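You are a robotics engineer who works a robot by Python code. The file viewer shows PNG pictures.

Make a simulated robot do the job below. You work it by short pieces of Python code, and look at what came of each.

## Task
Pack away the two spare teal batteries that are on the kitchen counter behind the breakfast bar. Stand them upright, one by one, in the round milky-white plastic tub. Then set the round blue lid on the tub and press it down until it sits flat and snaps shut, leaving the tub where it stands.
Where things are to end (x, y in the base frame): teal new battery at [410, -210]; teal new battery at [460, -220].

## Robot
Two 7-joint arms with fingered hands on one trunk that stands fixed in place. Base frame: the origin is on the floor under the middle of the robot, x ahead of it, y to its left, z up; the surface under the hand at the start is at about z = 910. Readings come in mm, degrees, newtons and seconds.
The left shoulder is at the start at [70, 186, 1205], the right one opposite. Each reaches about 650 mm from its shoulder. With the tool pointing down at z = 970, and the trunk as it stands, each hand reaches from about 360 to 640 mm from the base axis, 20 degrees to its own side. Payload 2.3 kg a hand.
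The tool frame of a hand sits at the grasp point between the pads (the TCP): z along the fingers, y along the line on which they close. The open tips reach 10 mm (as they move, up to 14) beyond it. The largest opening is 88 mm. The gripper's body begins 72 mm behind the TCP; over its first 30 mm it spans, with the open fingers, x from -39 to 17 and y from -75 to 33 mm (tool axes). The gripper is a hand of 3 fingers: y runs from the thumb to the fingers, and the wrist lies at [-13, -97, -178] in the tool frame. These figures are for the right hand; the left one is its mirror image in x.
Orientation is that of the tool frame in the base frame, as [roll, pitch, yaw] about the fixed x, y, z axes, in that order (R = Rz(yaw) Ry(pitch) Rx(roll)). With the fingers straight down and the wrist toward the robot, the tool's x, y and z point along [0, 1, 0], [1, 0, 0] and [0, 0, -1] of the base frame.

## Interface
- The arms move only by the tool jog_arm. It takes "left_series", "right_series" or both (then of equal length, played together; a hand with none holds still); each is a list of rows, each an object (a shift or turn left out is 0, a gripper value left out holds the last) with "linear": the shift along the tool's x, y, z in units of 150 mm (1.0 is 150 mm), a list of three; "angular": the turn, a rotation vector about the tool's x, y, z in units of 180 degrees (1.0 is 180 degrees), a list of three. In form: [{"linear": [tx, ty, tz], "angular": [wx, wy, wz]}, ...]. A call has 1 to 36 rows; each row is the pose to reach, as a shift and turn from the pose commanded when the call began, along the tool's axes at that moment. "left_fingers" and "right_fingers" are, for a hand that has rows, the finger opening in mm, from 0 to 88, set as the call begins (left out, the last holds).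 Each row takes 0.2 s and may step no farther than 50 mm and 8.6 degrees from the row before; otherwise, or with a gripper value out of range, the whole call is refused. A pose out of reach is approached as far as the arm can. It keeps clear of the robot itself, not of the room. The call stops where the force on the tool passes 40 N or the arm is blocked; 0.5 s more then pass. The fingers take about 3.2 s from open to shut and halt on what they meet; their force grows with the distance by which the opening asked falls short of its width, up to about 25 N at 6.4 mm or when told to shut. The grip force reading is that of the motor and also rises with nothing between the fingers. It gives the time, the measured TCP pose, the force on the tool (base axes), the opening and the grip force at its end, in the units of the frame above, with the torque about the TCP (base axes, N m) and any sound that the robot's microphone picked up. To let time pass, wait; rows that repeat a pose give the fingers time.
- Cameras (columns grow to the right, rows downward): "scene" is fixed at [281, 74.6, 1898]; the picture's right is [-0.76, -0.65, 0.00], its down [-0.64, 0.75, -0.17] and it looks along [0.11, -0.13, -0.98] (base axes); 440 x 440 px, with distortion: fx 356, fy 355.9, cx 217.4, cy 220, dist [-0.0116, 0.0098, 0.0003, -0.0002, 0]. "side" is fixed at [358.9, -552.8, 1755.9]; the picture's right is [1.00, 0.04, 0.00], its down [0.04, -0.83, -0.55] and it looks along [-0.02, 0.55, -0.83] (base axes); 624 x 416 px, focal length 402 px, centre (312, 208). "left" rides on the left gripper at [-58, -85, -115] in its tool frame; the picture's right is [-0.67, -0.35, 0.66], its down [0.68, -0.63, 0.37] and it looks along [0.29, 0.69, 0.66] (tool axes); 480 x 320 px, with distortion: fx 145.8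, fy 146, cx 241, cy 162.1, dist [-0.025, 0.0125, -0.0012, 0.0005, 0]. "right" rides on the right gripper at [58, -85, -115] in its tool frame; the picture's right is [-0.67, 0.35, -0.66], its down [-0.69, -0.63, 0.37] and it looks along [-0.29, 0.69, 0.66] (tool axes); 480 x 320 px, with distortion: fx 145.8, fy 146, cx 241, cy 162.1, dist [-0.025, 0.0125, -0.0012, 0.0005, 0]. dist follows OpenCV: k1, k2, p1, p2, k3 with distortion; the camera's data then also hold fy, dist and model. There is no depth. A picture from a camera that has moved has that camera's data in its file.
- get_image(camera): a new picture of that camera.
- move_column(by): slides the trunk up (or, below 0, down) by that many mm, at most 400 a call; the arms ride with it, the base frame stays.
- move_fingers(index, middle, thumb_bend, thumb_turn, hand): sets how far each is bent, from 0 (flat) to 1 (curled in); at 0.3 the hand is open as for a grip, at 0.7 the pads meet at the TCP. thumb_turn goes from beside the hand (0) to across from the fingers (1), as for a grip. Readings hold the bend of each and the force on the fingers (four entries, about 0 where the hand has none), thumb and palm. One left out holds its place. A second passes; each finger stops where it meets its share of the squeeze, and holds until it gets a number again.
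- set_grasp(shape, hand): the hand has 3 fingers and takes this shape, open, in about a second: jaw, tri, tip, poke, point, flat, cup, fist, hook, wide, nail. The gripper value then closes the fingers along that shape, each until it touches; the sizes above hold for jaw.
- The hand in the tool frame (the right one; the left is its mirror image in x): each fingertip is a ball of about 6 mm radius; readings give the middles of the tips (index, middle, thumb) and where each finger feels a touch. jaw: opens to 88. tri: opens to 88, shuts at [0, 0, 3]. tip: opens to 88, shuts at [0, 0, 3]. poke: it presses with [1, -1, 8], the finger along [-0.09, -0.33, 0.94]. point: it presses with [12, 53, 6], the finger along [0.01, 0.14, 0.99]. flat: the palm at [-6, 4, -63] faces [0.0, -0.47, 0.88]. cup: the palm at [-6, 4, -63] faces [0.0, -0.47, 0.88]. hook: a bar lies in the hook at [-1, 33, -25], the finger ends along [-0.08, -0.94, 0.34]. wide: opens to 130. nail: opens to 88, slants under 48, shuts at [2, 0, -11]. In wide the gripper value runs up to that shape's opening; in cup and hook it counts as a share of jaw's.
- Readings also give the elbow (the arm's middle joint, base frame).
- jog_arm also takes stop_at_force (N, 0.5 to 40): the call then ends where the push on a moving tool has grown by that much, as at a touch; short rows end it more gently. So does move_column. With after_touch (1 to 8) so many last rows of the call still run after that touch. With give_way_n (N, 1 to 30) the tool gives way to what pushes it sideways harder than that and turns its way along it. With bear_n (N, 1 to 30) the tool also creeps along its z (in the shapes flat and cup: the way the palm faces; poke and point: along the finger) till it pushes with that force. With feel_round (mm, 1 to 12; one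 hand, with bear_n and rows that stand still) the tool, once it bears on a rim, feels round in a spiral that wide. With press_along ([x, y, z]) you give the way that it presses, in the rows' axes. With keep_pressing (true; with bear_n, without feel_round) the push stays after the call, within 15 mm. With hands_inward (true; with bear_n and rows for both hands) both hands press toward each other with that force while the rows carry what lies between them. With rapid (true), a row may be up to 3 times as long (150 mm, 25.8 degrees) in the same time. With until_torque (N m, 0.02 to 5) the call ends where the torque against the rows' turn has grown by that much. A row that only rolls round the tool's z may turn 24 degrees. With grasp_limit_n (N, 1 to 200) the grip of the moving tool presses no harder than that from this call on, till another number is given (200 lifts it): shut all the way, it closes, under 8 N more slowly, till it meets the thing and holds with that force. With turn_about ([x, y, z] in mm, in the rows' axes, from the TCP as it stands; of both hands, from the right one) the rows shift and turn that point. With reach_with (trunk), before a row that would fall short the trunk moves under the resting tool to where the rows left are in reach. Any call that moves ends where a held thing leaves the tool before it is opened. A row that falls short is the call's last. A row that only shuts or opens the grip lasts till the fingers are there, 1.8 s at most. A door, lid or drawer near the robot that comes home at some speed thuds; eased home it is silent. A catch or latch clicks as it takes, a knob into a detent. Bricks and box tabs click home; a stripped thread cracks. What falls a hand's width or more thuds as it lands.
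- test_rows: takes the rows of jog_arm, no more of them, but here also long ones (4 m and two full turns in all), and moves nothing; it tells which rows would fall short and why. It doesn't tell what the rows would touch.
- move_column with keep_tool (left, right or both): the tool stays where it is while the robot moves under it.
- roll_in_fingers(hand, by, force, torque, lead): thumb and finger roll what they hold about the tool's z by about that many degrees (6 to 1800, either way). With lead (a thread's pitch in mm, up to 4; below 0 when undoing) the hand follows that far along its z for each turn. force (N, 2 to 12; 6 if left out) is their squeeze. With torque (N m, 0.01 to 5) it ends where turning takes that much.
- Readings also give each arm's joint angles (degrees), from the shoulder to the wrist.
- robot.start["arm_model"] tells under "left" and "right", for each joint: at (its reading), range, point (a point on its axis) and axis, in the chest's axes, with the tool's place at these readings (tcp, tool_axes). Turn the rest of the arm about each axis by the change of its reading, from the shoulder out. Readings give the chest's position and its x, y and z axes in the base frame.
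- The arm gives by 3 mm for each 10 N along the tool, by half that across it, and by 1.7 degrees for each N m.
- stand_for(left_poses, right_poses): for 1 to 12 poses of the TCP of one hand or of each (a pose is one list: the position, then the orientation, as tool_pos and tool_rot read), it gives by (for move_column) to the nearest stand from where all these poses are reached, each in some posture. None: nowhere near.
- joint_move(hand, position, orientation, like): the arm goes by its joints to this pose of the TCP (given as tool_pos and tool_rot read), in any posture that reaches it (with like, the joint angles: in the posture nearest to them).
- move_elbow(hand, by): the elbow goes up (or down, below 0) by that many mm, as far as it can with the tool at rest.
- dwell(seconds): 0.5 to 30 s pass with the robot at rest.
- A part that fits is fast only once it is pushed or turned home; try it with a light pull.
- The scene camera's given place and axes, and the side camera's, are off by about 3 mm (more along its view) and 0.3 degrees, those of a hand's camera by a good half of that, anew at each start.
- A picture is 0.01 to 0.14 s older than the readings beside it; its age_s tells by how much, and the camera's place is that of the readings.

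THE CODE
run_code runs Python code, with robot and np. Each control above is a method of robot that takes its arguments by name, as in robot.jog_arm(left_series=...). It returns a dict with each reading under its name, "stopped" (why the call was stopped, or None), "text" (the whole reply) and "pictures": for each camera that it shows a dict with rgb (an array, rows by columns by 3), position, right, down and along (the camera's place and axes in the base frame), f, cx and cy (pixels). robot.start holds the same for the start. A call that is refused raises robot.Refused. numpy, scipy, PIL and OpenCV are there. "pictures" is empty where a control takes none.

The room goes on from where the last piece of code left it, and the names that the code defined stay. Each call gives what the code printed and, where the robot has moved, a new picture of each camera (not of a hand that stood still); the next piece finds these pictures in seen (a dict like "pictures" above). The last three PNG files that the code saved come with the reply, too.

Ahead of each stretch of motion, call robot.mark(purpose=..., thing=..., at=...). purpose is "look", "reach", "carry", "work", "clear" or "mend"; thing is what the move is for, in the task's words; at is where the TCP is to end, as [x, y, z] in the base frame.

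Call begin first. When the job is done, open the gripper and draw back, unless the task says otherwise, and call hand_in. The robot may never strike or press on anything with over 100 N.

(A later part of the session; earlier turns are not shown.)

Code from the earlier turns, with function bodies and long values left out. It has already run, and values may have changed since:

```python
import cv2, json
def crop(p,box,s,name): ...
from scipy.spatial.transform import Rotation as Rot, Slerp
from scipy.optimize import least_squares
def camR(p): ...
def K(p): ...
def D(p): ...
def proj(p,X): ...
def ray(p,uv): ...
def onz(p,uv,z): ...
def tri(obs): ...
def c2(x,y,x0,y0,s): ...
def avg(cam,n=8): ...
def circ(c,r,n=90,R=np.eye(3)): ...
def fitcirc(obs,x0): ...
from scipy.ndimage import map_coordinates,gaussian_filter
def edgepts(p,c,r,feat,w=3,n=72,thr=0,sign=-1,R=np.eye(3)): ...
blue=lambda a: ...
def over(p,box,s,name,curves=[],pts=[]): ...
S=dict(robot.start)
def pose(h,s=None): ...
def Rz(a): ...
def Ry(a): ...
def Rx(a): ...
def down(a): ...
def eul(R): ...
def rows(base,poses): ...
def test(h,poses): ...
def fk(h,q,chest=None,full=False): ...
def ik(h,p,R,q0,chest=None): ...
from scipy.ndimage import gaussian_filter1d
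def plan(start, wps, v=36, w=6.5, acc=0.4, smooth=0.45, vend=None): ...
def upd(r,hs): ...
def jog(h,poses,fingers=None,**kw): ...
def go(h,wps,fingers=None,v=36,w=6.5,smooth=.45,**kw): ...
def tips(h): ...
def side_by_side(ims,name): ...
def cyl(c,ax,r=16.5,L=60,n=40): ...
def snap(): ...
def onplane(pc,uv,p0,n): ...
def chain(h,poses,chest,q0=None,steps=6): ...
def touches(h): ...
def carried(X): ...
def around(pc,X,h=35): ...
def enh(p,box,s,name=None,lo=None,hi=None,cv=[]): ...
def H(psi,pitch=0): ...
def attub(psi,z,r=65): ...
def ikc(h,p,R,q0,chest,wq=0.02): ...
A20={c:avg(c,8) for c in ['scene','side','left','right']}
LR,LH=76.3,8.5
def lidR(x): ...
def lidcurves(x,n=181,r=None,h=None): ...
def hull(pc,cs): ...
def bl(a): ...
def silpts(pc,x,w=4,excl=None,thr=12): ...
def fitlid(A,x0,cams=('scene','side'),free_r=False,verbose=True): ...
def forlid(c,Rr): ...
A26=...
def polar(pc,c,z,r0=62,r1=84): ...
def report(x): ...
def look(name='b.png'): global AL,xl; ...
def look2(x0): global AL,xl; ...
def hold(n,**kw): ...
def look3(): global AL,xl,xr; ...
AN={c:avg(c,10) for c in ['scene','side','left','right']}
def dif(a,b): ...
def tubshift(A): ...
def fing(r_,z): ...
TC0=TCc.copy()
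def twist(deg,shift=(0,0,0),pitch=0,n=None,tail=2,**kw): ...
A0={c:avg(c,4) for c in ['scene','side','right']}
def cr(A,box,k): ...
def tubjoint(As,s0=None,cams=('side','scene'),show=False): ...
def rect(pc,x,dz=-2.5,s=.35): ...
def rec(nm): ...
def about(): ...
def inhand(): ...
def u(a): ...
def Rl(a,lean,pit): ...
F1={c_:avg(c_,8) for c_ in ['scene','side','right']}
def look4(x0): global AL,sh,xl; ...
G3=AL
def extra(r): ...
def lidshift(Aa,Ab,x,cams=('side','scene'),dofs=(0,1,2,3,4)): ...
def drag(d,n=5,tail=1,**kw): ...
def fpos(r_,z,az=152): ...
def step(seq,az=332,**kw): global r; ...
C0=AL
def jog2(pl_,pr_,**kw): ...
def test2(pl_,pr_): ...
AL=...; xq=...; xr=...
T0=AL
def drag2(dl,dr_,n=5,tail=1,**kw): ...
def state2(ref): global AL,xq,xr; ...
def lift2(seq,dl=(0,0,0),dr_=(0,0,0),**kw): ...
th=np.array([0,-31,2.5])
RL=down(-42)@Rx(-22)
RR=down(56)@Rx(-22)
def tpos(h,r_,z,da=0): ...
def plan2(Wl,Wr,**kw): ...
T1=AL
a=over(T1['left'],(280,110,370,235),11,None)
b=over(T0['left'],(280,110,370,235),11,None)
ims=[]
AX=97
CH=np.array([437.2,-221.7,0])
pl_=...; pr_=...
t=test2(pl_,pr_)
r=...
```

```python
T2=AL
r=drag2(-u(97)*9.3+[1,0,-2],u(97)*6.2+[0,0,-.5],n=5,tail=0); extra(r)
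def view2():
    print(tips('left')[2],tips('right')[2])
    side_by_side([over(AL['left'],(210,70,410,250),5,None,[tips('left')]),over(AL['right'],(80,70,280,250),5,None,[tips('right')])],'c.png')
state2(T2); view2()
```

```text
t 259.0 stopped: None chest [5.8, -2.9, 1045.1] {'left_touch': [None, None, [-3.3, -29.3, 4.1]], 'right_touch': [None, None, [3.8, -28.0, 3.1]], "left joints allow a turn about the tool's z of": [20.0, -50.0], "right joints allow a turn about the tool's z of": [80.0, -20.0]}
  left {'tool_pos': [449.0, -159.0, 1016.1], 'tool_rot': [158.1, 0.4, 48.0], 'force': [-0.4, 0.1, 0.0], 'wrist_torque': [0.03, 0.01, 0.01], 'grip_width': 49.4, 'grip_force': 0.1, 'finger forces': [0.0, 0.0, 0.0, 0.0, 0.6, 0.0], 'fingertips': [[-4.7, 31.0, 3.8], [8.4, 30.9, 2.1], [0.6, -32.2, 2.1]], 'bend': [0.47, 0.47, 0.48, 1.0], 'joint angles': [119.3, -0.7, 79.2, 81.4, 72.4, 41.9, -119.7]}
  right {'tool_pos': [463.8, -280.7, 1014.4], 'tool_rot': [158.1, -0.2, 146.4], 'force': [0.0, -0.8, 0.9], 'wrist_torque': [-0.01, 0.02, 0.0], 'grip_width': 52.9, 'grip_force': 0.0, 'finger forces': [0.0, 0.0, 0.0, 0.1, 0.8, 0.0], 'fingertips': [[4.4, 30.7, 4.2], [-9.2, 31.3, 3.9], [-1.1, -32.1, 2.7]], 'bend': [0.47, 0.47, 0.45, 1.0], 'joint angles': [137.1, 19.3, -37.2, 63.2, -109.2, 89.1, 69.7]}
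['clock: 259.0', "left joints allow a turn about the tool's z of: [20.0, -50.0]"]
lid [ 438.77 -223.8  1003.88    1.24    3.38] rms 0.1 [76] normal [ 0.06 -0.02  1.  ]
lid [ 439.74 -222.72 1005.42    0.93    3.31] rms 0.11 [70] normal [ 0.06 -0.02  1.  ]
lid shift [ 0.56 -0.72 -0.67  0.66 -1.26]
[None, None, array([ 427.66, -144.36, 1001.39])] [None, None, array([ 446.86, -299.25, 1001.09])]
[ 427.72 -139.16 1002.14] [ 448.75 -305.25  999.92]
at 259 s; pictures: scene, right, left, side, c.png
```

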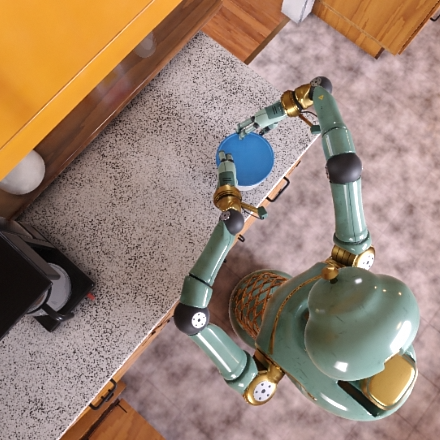

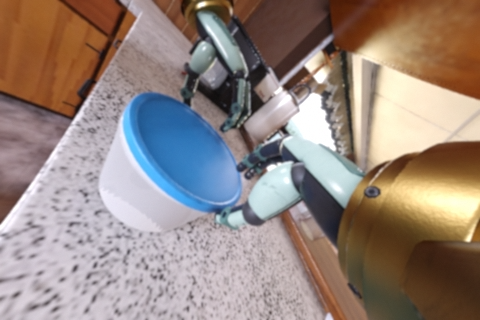

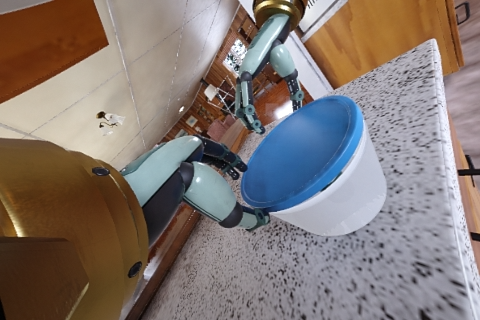

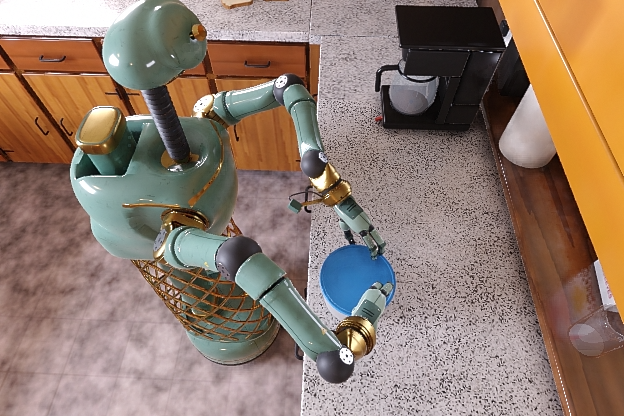

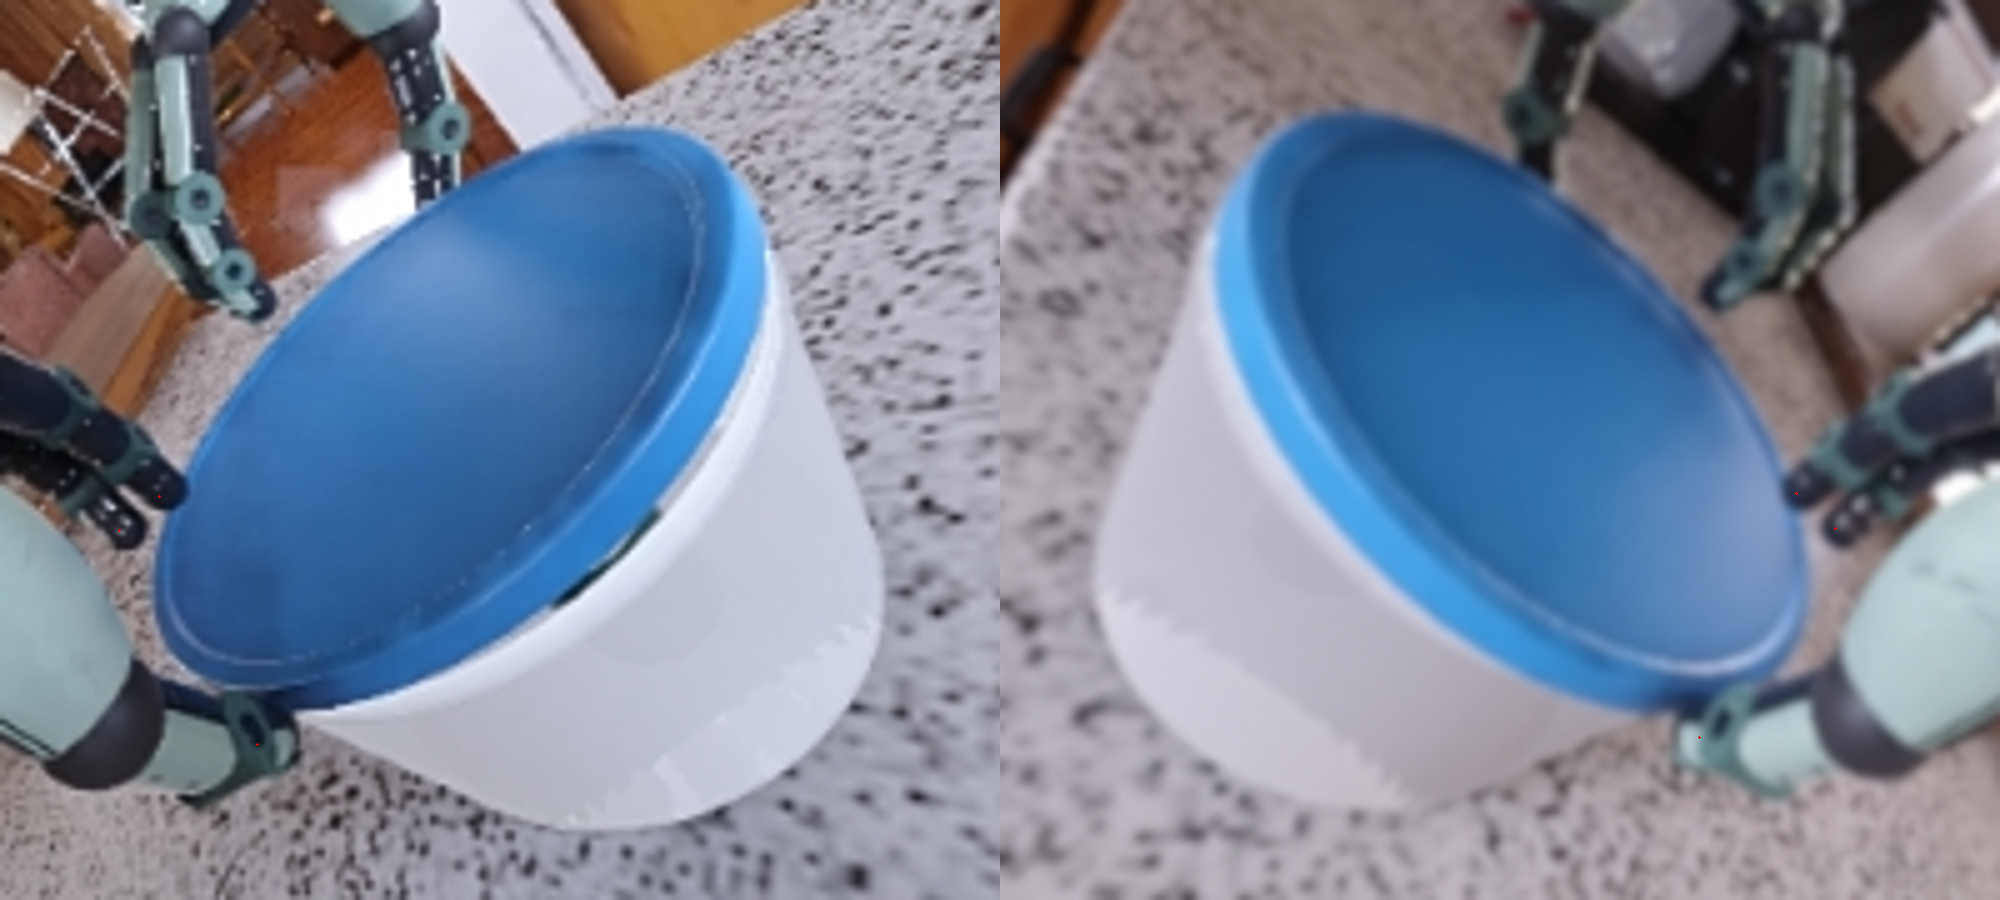

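```python
T3=AL
r=drag2(-u(97)*1.3,u(97)*1.3,n=2,tail=0); extra(r)
print(S['left_finger forces'],S['right_finger forces'])
if min(S['left_finger forces'][4],S['right_finger forces'][4])>1.5:
    r=lift2((1.5,4,8,12,15)); extra(r)
    xq[2]+=15; xr[2]+=15
    AL={c_:avg(c_,5) for c_ in ['scene','side','right','left']}
    xq,_=fitlid(AL,xq,('left',)); xr,_=fitlid(AL,xr,('right',)); print(touches('left'),touches('right'))
    view2()
```

```text
t 259.9 stopped: None chest [5.9, -2.4, 1045.1] {'left_touch': [None, None, [-2.2, -28.9, 5.4]], 'right_touch': [None, None, [3.9, -28.9, 3.1]], "left joints allow a turn about the tool's z of": [20.0, -50.0], "right joints allow a turn about the tool's z of": [80.0, -20.0]}
  left {'tool_pos': [448.3, -161.3, 1015.6], 'tool_rot': [158.1, 0.3, 47.9], 'force': [-1.6, 1.4, -0.4], 'wrist_torque': [0.04, 0.03, -0.04], 'grip_width': 52.6, 'grip_force': 0.1, 'finger forces': [0.0, 0.0, 0.0, 0.1, 2.3, 0.1], 'fingertips': [[-4.7, 31.0, 3.8], [8.4, 30.9, 2.1], [0.9, -33.2, 3.3]], 'bend': [0.47, 0.47, 0.44, 1.0], 'joint angles': [119.3, -1.2, 79.2, 80.8, 72.7, 41.9, -119.9]}
  right {'tool_pos': [463.3, -280.3, 1013.5], 'tool_rot': [158.2, -0.2, 146.4], 'force': [0.4, -1.0, 0.4], 'wrist_torque': [-0.05, -0.03, 0.06], 'grip_width': 50.2, 'grip_force': 0.1, 'finger forces': [0.0, 0.0, 0.0, 0.1, 1.3, 0.0], 'fingertips': [[4.4, 30.7, 4.2], [-9.2, 31.3, 3.9], [-0.2, -32.7, 1.5]], 'bend': [0.47, 0.47, 0.49, 1.0], 'joint angles': [137.1, 19.3, -37.2, 63.2, -109.2, 89.1, 69.7]}
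['clock: 259.9', "left joints allow a turn about the tool's z of: [20.0, -50.0]"]
[0.0, 0.0, 0.0, 0.1, 2.3, 0.1] [0.0, 0.0, 0.0, 0.1, 1.3, 0.0]
at 260 s; pictures: scene, side
```

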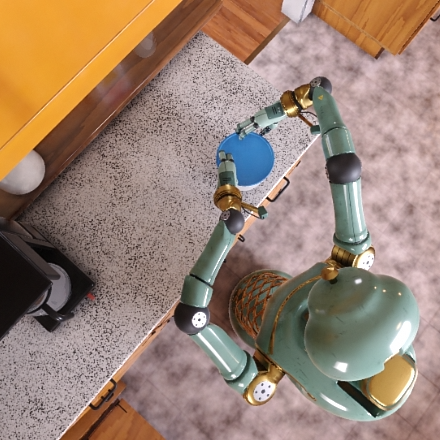

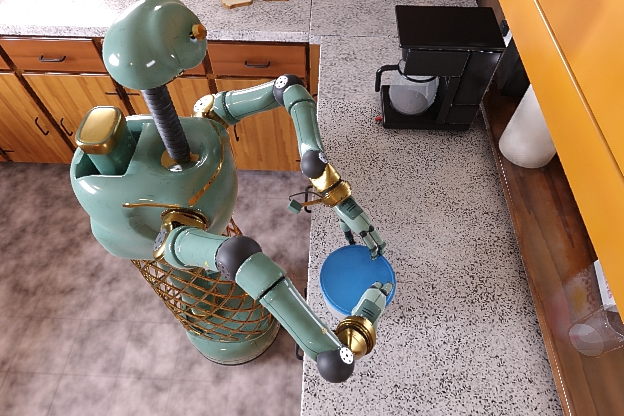

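```python
r=drag2([0,0,.3],u(97)*1.9+[0,0,.3],n=2,tail=0); extra(r)
print(S['left_finger forces'],S['right_finger forces'])
if min(S['left_finger forces'][4],S['right_finger forces'][4])>1.8:
    r=lift2((1.5,4,8,12,15)); extra(r)
    xq[2]+=15; xr[2]+=15
    AL={c_:avg(c_,5) for c_ in ['scene','side','right','left']}
    xq,_=fitlid(AL,xq,('left',)); xr,_=fitlid(AL,xr,('right',)); print(touches('left'),touches('right'))
    view2()
```

```text
t 260.8 stopped: None chest [5.8, -2.8, 1045.1] {'left_touch': [None, None, [-2.4, -29.5, 3.7]], 'right_touch': [None, None, [2.0, -30.6, 3.9]], "left joints allow a turn about the tool's z of": [20.0, -50.0], "right joints allow a turn about the tool's z of": [80.0, -20.0]}
  left {'tool_pos': [448.1, -161.6, 1015.6], 'tool_rot': [158.2, 0.3, 47.8], 'force': [-0.1, 4.4, 0.4], 'wrist_torque': [0.03, 0.0, -0.06], 'grip_width': 49.6, 'grip_force': 0.1, 'finger forces': [0.0, 0.0, 0.1, 0.0, 3.7, 0.0], 'fingertips': [[-4.7, 31.0, 3.8], [8.4, 30.9, 2.1], [1.8, -32.6, 1.8]], 'bend': [0.47, 0.47, 0.48, 1.0], 'joint angles': [119.3, -1.1, 79.2, 80.9, 72.7, 41.9, -120.0]}
  right {'tool_pos': [463.2, -278.0, 1015.0], 'tool_rot': [158.2, -0.2, 146.4], 'force': [0.4, -3.5, 1.0], 'wrist_torque': [-0.06, 0.0, 0.07], 'grip_width': 54.0, 'grip_force': 0.1, 'finger forces': [0.1, 0.1, 0.0, 0.0, 3.7, 0.0], 'fingertips': [[4.4, 30.7, 4.2], [-9.2, 31.3, 3.9], [-1.6, -34.3, 3.9]], 'bend': [0.47, 0.47, 0.45, 1.0], 'joint angles': [137.5, 18.7, -37.2, 64.2, -109.2, 88.8, 69.4]}
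['clock: 260.8', "left joints allow a turn about the tool's z of: [20.0, -50.0]"]
[0.0, 0.0, 0.1, 0.0, 3.7, 0.0] [0.1, 0.1, 0.0, 0.0, 3.7, 0.0]
t 262.4 stopped: None chest [5.8, -2.9, 1045.1] {'left_touch': [None, None, [-2.0, -29.2, 4.3]], 'right_touch': [None, None, [2.4, -29.6, 3.0]], "left joints allow a turn about the tool's z of": [20.0, -40.0], "right joints allow a turn about the tool's z of": [80.0, -20.0]}
  left {'tool_pos': [449.2, -161.2, 1030.0], 'tool_rot': [158.2, 0.3, 47.7], 'force': [-1.3, 5.6, -0.7], 'wrist_torque': [0.06, -0.03, -0.08], 'grip_width': 50.8, 'grip_force': 0.2, 'finger forces': [0.1, 0.0, 0.1, 0.0, 5.9, 0.0], 'fingertips': [[-4.7, 31.0, 3.8], [8.4, 30.9, 2.1], [0.3, -32.0, 3.1]], 'bend': [0.47, 0.47, 0.47, 1.0], 'joint angles': [120.6, -1.3, 80.6, 78.7, 76.6, 42.9, -123.9]}
  right {'tool_pos': [462.7, -279.0, 1029.2], 'tool_rot': [158.3, -0.1, 146.5], 'force': [1.9, -5.6, 0.5], 'wrist_torque': [-0.09, 0.01, 0.12], 'grip_width': 50.8, 'grip_force': 0.0, 'finger forces': [0.1, 0.0, 0.0, 0.0, 6.0, 0.0], 'fingertips': [[4.4, 30.7, 4.2], [-9.2, 31.3, 3.9], [-0.5, -32.0, 1.6]], 'bend': [0.47, 0.47, 0.48, 1.0], 'joint angles': [138.5, 18.6, -37.8, 61.7, -109.5, 90.3, 72.3]}
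['clock: 262.4', "left joints allow a turn about the tool's z of: [20.0, -40.0]"]
lid [ 438.67 -223.47 1019.76    0.97    2.92] rms 0.13 [74] normal [ 0.05 -0.02  1.  ]
lid [ 439.45 -221.29 1017.38    1.12    2.78] rms 0.17 [70] normal [ 0.05 -0.02  1.  ]
[None, None, array([ 428.93, -145.56, 1015.17])] [None, None, array([ 446.11, -299.67, 1015.47])]
[ 428.23 -141.81 1015.24] [ 447.01 -303.56 1015.88]
at 262 s; pictures: scene, right, left, side, c.png
```

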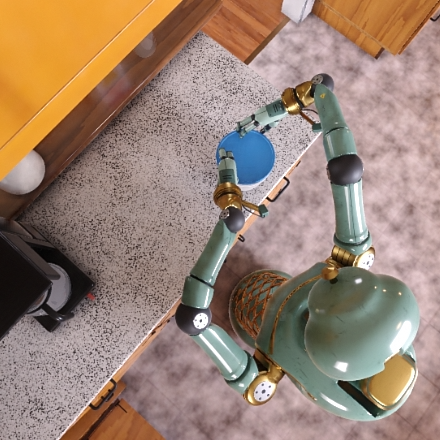

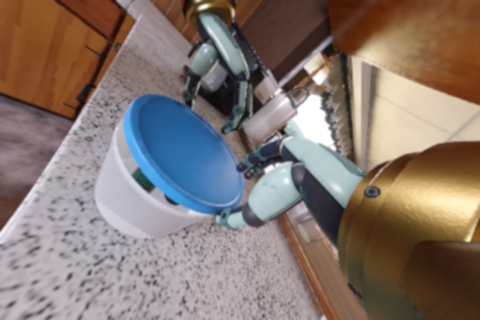

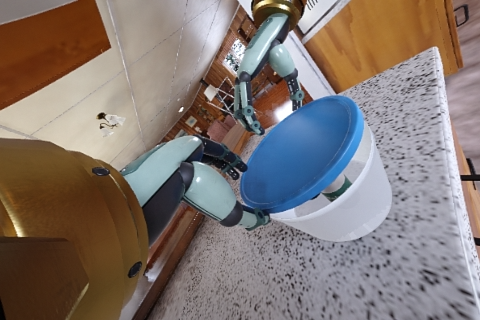

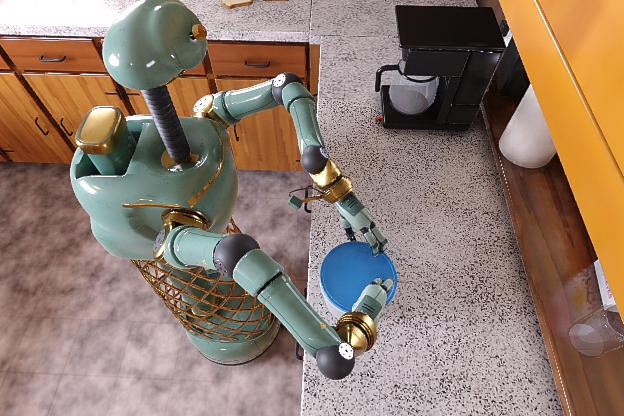

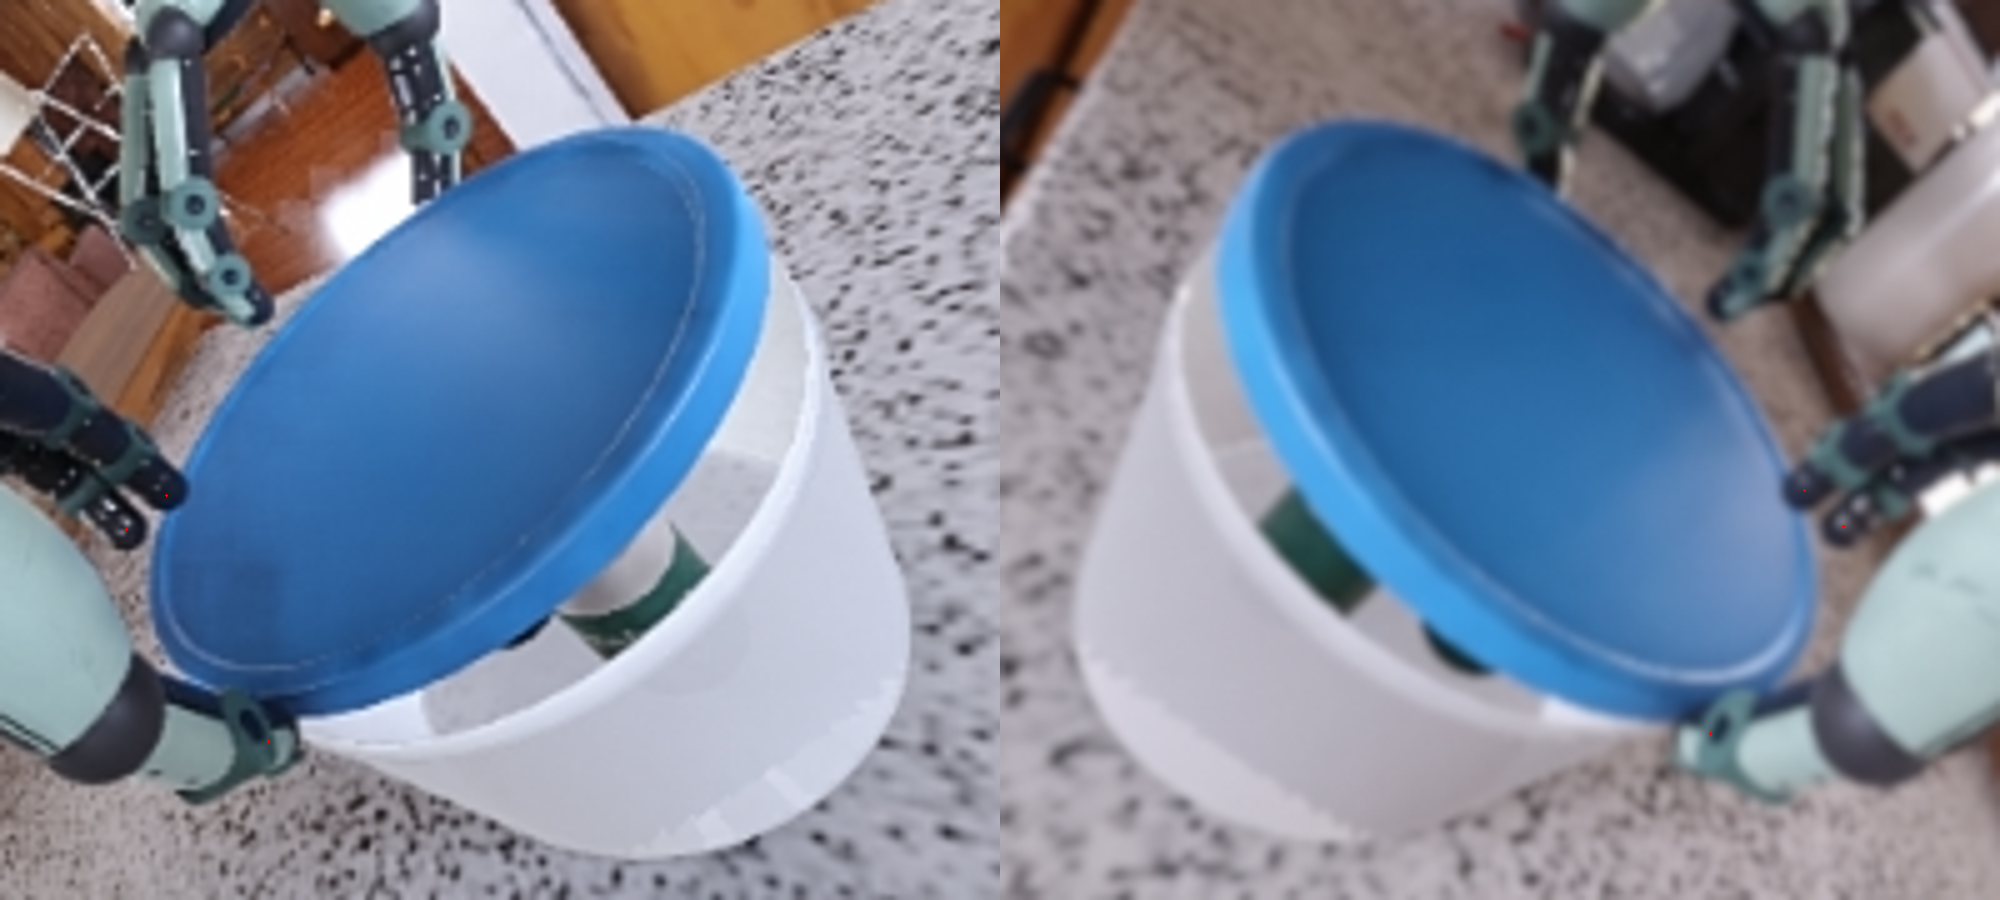

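```python
U0={c_:avg(c_,8) for c_ in ['scene','side','right','left']}
cv=[circ([436.5,-222.3,995.5],74,120),circ([436.5,-222.3,908],61,120)]
for b in ([411+5.5,-210-8.5],[460+5.5,-221-8.5]):
    cv+=[circ(b+[z],16.5,40) for z in (910,969)]
over(U0['left'],(250,100,410,250),8,'a.png',cv)
over(U0['right'],(85,100,245,250),8,'b.png',cv)
```

```text
at 262 s; pictures: a.png, b.png
```

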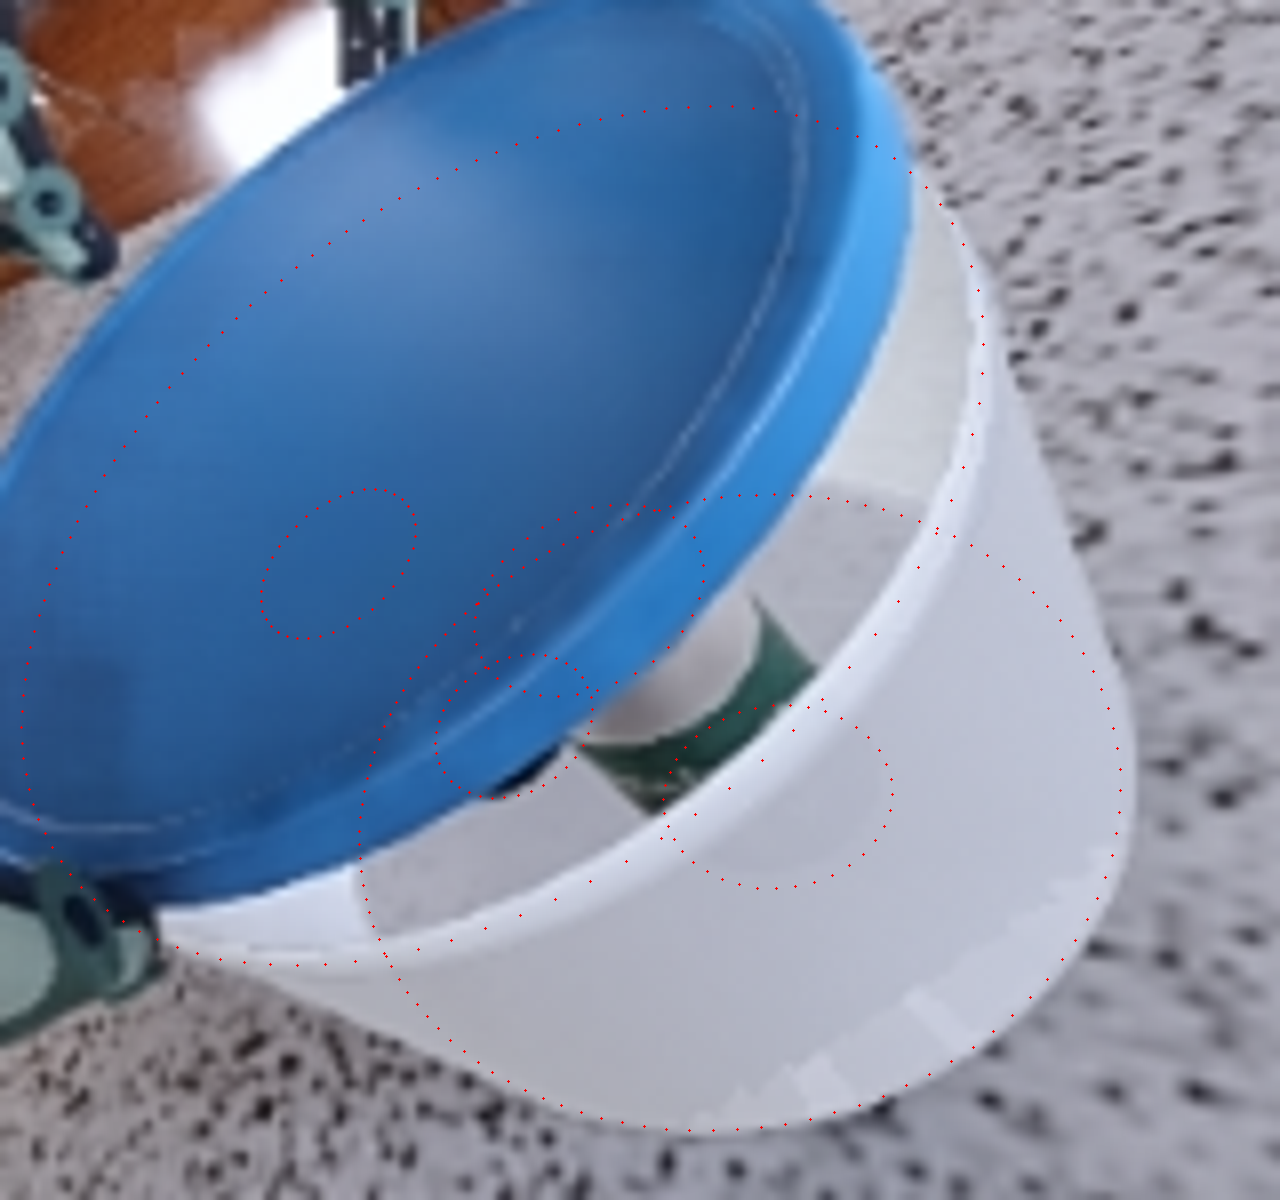

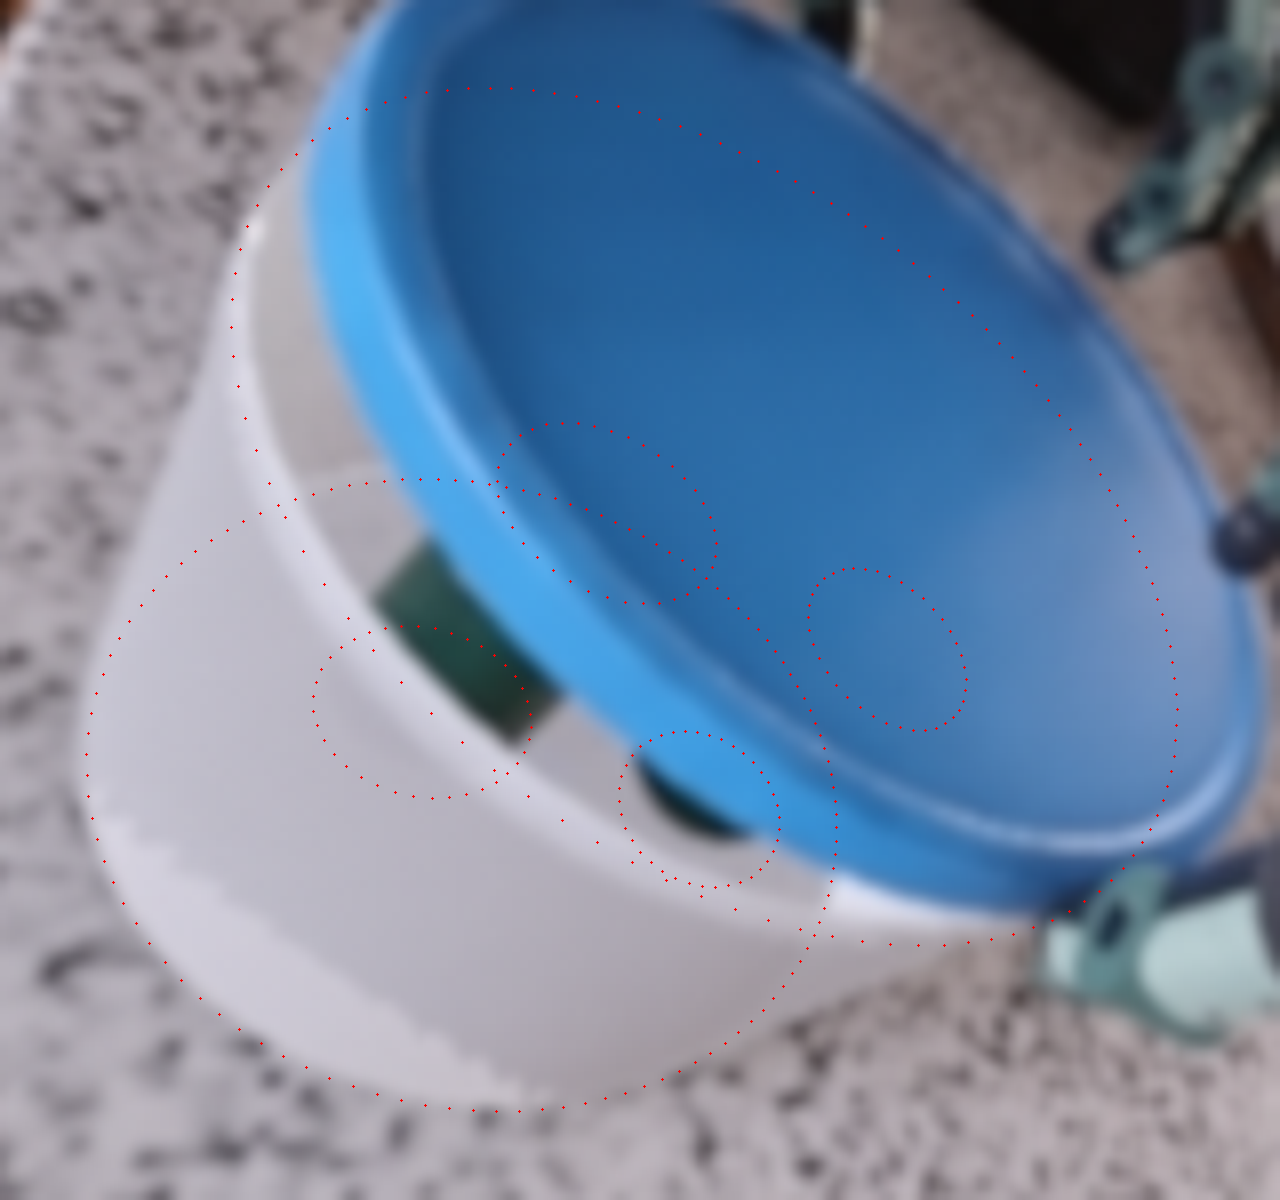

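```python
def tubcurves(t,n=121): return [circ([t[0],t[1],t[2]-.5],TP[0],n),circ([t[0],t[1],t[2]-6],TP[0],n),circ([t[0],t[1],t[2]-TP[2]],TP[1],n)]
TP=np.array([74,62,87.,72.])
def tubpts(pc,t,w):
    a=np.array(pc['rgb'],float); g=a.mean(2); bad=cv2.dilate(((a[...,2]-a[...,0]>45)|(a[...,1]-a[...,0]>9)).astype(np.uint8),np.ones((5,5),np.uint8))
    Hh,uv=hull(pc,tubcurves(t)); V=uv[Hh.vertices]; V=np.vstack([V,V[:1]]); s=np.r_[0,np.cumsum(np.linalg.norm(np.diff(V,axis=0),axis=1))]
    q=np.arange(0,s[-1],.7); P_=np.c_[np.interp(q,s,V[:,0]),np.interp(q,s,V[:,1])]
    cp=pc['position']; az=np.arctan2(cp[1]-t[1],cp[0]-t[0]); an=az+np.radians(np.arange(-60,60,.4))
    Q_=proj(pc,np.c_[t[0]+TP[3]*np.cos(an),t[1]+TP[3]*np.sin(an),t[2]+0*an])
    out=[]
    for C,sg in ((P_,1),(Q_,-1)):
        T=np.gradient(C,axis=0); N_=np.c_[T[:,1],-T[:,0]]; N_/=np.linalg.norm(N_,axis=1,keepdims=True)
        cen=proj(pc,[t[0],t[1],t[2]-(40 if sg>0 else 0)])[0]; N_*=np.sign(((C-cen)*N_).sum(1))[:,None]*sg
        ss=np.arange(-w,w+.01,.1); X=C[:,None]+ss[None,:,None]*N_[:,None]
        I=map_coordinates(g,[X[...,1],X[...,0]],order=3,mode='nearest'); B=map_coordinates(bad,[X[...,1],X[...,0]],order=0).max(1); pts=[]
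        for i in range(0,len(C)-12,6):
            if B[i:i+13].any(): continue
            gr=-gaussian_filter1d(np.percentile(I[i:i+13],65,axis=0),4,order=1)*10; j=np.argmax(gr)
            if gr[j]>3 and 5<j<len(ss)-6: pts.append(X[i+6,j])
        out.append(np.array(pts).reshape(-1,2))
    return out
def tubres(pc,t,o):
    Hh,_=hull(pc,tubcurves(t)); H2,_=hull(pc,[circ(t[:3],TP[3],181)])
    return np.r_[(o[0]@Hh.equations[:,:2].T+Hh.equations[:,2]).max(1),(o[1]@H2.equations[:,:2].T+H2.equations[:,2]).max(1)]
def fittub(pc,t,inner=True):
    t=np.array(t,float)
    for w in (4,2.5,2):
        o=tubpts(pc,t,w)
        if not inner: o[1]=o[1][:0]
        s=least_squares(lambda d:tubres(pc,t+d,o),np.zeros(3),loss='cauchy',f_scale=.3,jac='3-point'); t=t+s.x
    return t,o,np.median(np.abs(s.fun))
tl,tr=np.array([436.,-222.3,996]),np.array([436.,-221.3,995])
for it in range(2):
    tl,ol,e1=fittub(U0['left'],tl); tr,or_,e2=fittub(U0['right'],tr)
    TP0=TP.copy()
    def f(d):
        TP[:]=TP0+[0,*d[6:]]; return np.r_[tubres(U0['left'],tl+d[:3],ol),tubres(U0['right'],tr+d[3:6],or_),(TP[2]-86)*.3]
    s=least_squares(f,np.zeros(9),loss='cauchy',f_scale=.3,jac='3-point'); f(s.x); tl=tl+s.x[:3]; tr=tr+s.x[3:6]
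    print(tl,tr,TP,e1,e2,[len(a) for a in ol+or_])
xq,_=fitlid(U0,xq,('left',)); xr,_=fitlid(U0,xr,('right',))
def rel(x,t): return (x[:3]-LH*lidR(x)[:,2]-t).round(2)
print('rel left',rel(xq,tl),'rel right',rel(xr,tr),U0['left']['position'],U0['right']['position'])
side_by_side([over(U0['left'],(250,100,410,250),6,None,tubcurves(tl,60),np.vstack(ol)),over(U0['right'],(85,100,245,250),6,None,tubcurves(tr,60),np.vstack(or_))],'a.png')
xl,_=fitlid(U0,np.array([436,-220,1022,1,3.]))
sh=tubjoint([A20,AN,A0,F1,G3,C0,T1,U0],[[0,0],[-.9,-1],[-2.6,-2.5],[.4,-4.5],[2.9,-5.6],[3.1,-5.7],[3.3,-5.7],[3.3,-5.7]]); print(sh[-3:],rel(xl,np.r_[TC0[:2]+sh[-1],999.2]))
```

```text
[ 436.82 -223.51  995.86] [ 437.21 -219.38  994.39] [74.   63.33 86.25 73.33] 0.262195334503474 0.21078260455176512 [50, 28, 46, 16]
[ 436.86 -223.47  995.99] [ 437.35 -219.26  994.26] [74.   63.38 86.29 73.44] 0.11024549205700396 0.10554136343859 [50, 31, 45, 18]
lid [ 438.7  -223.57 1019.72    1.02    2.88] rms 0.11 [74] normal [ 0.05 -0.02  1.  ]
lid [ 439.47 -221.27 1017.37    1.1     2.75] rms 0.18 [70] normal [ 0.05 -0.02  1.  ]
rel left [ 1.41  0.05 15.24] rel right [ 1.71 -1.85 14.62] [ 319.9 -122.3 1106.7] [ 346.9 -348.4 1103.4]
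lid [ 436.76 -220.63 1020.77    1.56    3.32] rms 0.13 [66, 75] normal [ 0.06 -0.03  1.  ]
[[  2.8   -5.54]
 [-18.13  -6.06]
 [  2.86  -5.83]] [ 2.51 -0.87 13.09]
at 262 s; pictures: a.png
```

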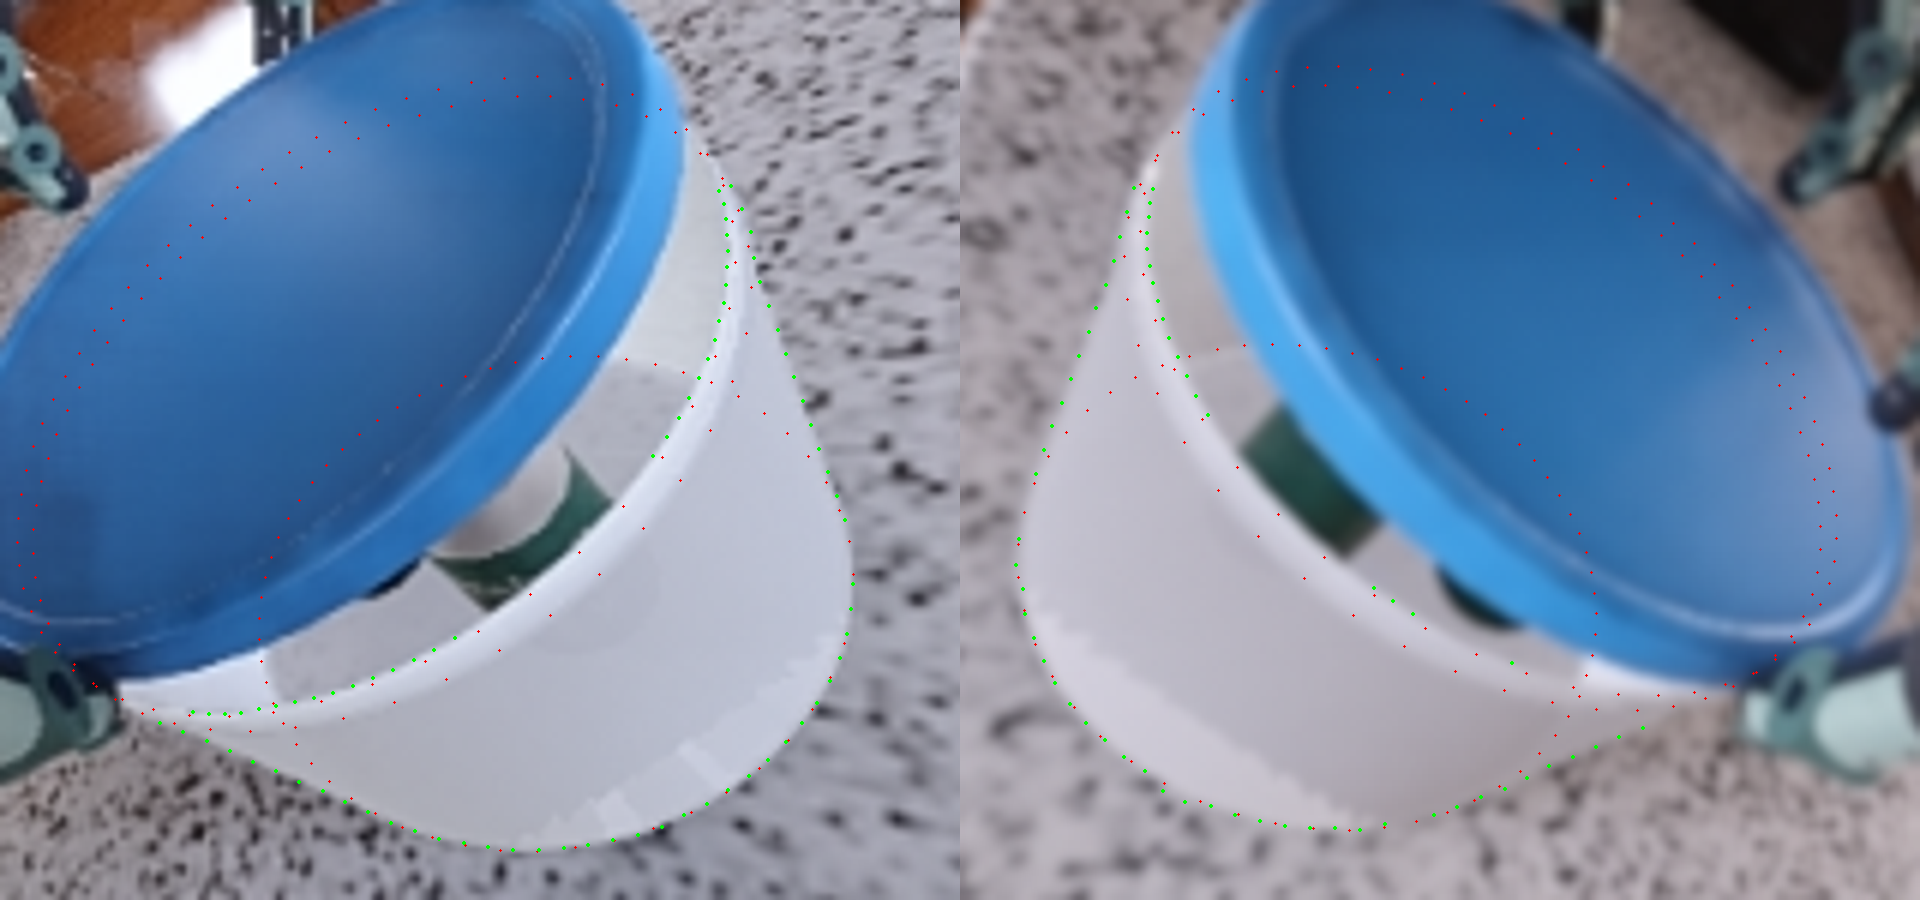

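```python
def lidc():
    return (tips('left')[2]+tips('right')[2])/2
def move2(keys,n,c=None,**kw):
    # keys: list of (shift, rotvec deg) of the lid, passed through smoothly
    c=lidc() if c is None else c
    Kk=np.array([[0]*6]+[np.r_[a,b] for a,b in keys],float)
    from scipy.interpolate import PchipInterpolator
    s=np.arange(1,n+1)/n; s=.5*s+.5*s*s*(3-2*s)
    Y=PchipInterpolator(np.linspace(0,1,len(Kk)),Kk)(s); out=[]
    for h in ('left','right'):
        p,R=pose(h); o=[]
        for y in Y:
            dR=Rot.from_rotvec(np.radians(y[3:])).as_matrix(); o.append((c+y[:3]+dR@(p-c),dR@R))
        out.append(o)
    return jog2(*out,**kw)
def meas(dz=0,n=4):
    global AL,xq,xr,tl,tr,OFS,TILT,HT
    AL={c_:avg(c_,n) for c_ in ['right','left']}
    xq[2]+=dz; xr[2]+=dz
    xq,_=fitlid(AL,xq,('left',),verbose=False); xr,_=fitlid(AL,xr,('right',),verbose=False)
    tl,ol,e1=fittub(AL['left'],tl,False); tr,or_,e2=fittub(AL['right'],tr,False)
    M=[];b=[]
    for c_,x,t in (('left',xq,tl),('right',xr,tr)):
        v=(t-AL[c_]['position'])[:2]; v/=np.linalg.norm(v); M.append([-v[1],v[0]]); b.append(rel(x,t)[:2]@M[-1])
    OFS=np.linalg.solve(M,b); hs=[]
    for c_,x,t in (('left',xq,tl),('right',xr,tr)):
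        v=t-AL[c_]['position']; e=rel(x,t); hs.append(e[2]-((e[:2]-OFS)@v[:2])/(v[:2]@v[:2])*v[2])
    HT=np.mean(hs); TILT=(xq[3:]+xr[3:])/2
    print('>>> offset',OFS.round(2),'height',np.round(hs,2),'tilt',xq[3:],xr[3:],'dip',np.hypot(*TILT).round(1),int(np.degrees(np.arctan2(-TILT[0],TILT[1]))%360),'tub',tl,tr)
    side_by_side([over(AL['left'],(210,70,410,250),5,None),over(AL['right'],(80,70,280,250),5,None)],'c.png')
meas()
robot.mark(purpose='carry',thing='round blue lid',at=[456,-279,1016])
r=move2([([-1.5,.5,18],[-.8,-2,-3]),([-2.45,.85,-9],[-1.0,-2.7,-4.7])],10); extra(r)
xq[3:]=0; xr[3:]=0; meas(-9)
```

```text
>>> offset [ 2.53 -0.79] height [13.68 14.07] tilt [1.01 2.89] [1.15 2.78] dip 3.0 339 tub [ 436.61 -223.35  996.72] [ 437.38 -219.06  993.73]
t 264.9 stopped: None chest [5.9, -2.8, 1045.1] {'left_touch': [None, None, [-3.0, -29.0, 4.9]], 'right_touch': [None, None, [3.2, -28.5, 2.7]], "left joints allow a turn about the tool's z of": [10.0, -60.0], "right joints allow a turn about the tool's z of": [80.0, -40.0]}
  left {'tool_pos': [451.2, -159.0, 1021.5], 'tool_rot': [155.4, -1.3, 43.1], 'force': [0.2, 6.0, -0.3], 'wrist_torque': [0.08, 0.03, -0.11], 'grip_width': 53.4, 'grip_force': 0.0, 'finger forces': [0.0, 0.0, 0.0, 0.0, 6.9, 0.1], 'fingertips': [[-4.7, 31.0, 3.8], [8.4, 30.9, 2.1], [-0.5, -32.2, 3.0]], 'bend': [0.47, 0.47, 0.44, 0.99], 'joint angles': [118.4, 1.6, 79.3, 82.6, 71.1, 37.2, -124.1]}
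  right {'tool_pos': [455.0, -280.6, 1022.4], 'tool_rot': [157.2, 3.0, 142.0], 'force': [0.8, -6.8, -0.1], 'wrist_torque': [-0.08, -0.02, 0.11], 'grip_width': 50.2, 'grip_force': 0.1, 'finger forces': [0.1, 0.0, 0.0, 0.0, 6.9, 0.0], 'fingertips': [[4.4, 30.7, 4.2], [-9.2, 31.3, 3.9], [-0.5, -30.6, 2.4]], 'bend': [0.47, 0.47, 0.5, 0.99], 'joint angles': [144.4, 15.6, -40.0, 76.0, -107.2, 83.9, 63.9]}
['clock: 264.9', "left joints allow a turn about the tool's z of: [10.0, -60.0]"]
>>> offset [0.26 0.45] height [5.64 5.68] tilt [-0.47  0.28] [-0.54  0.2 ] dip 0.6 64 tub [ 437.11 -222.4   995.46] [ 437.47 -220.55  995.23]
at 265 s; pictures: scene, right, left, side, c.png
```

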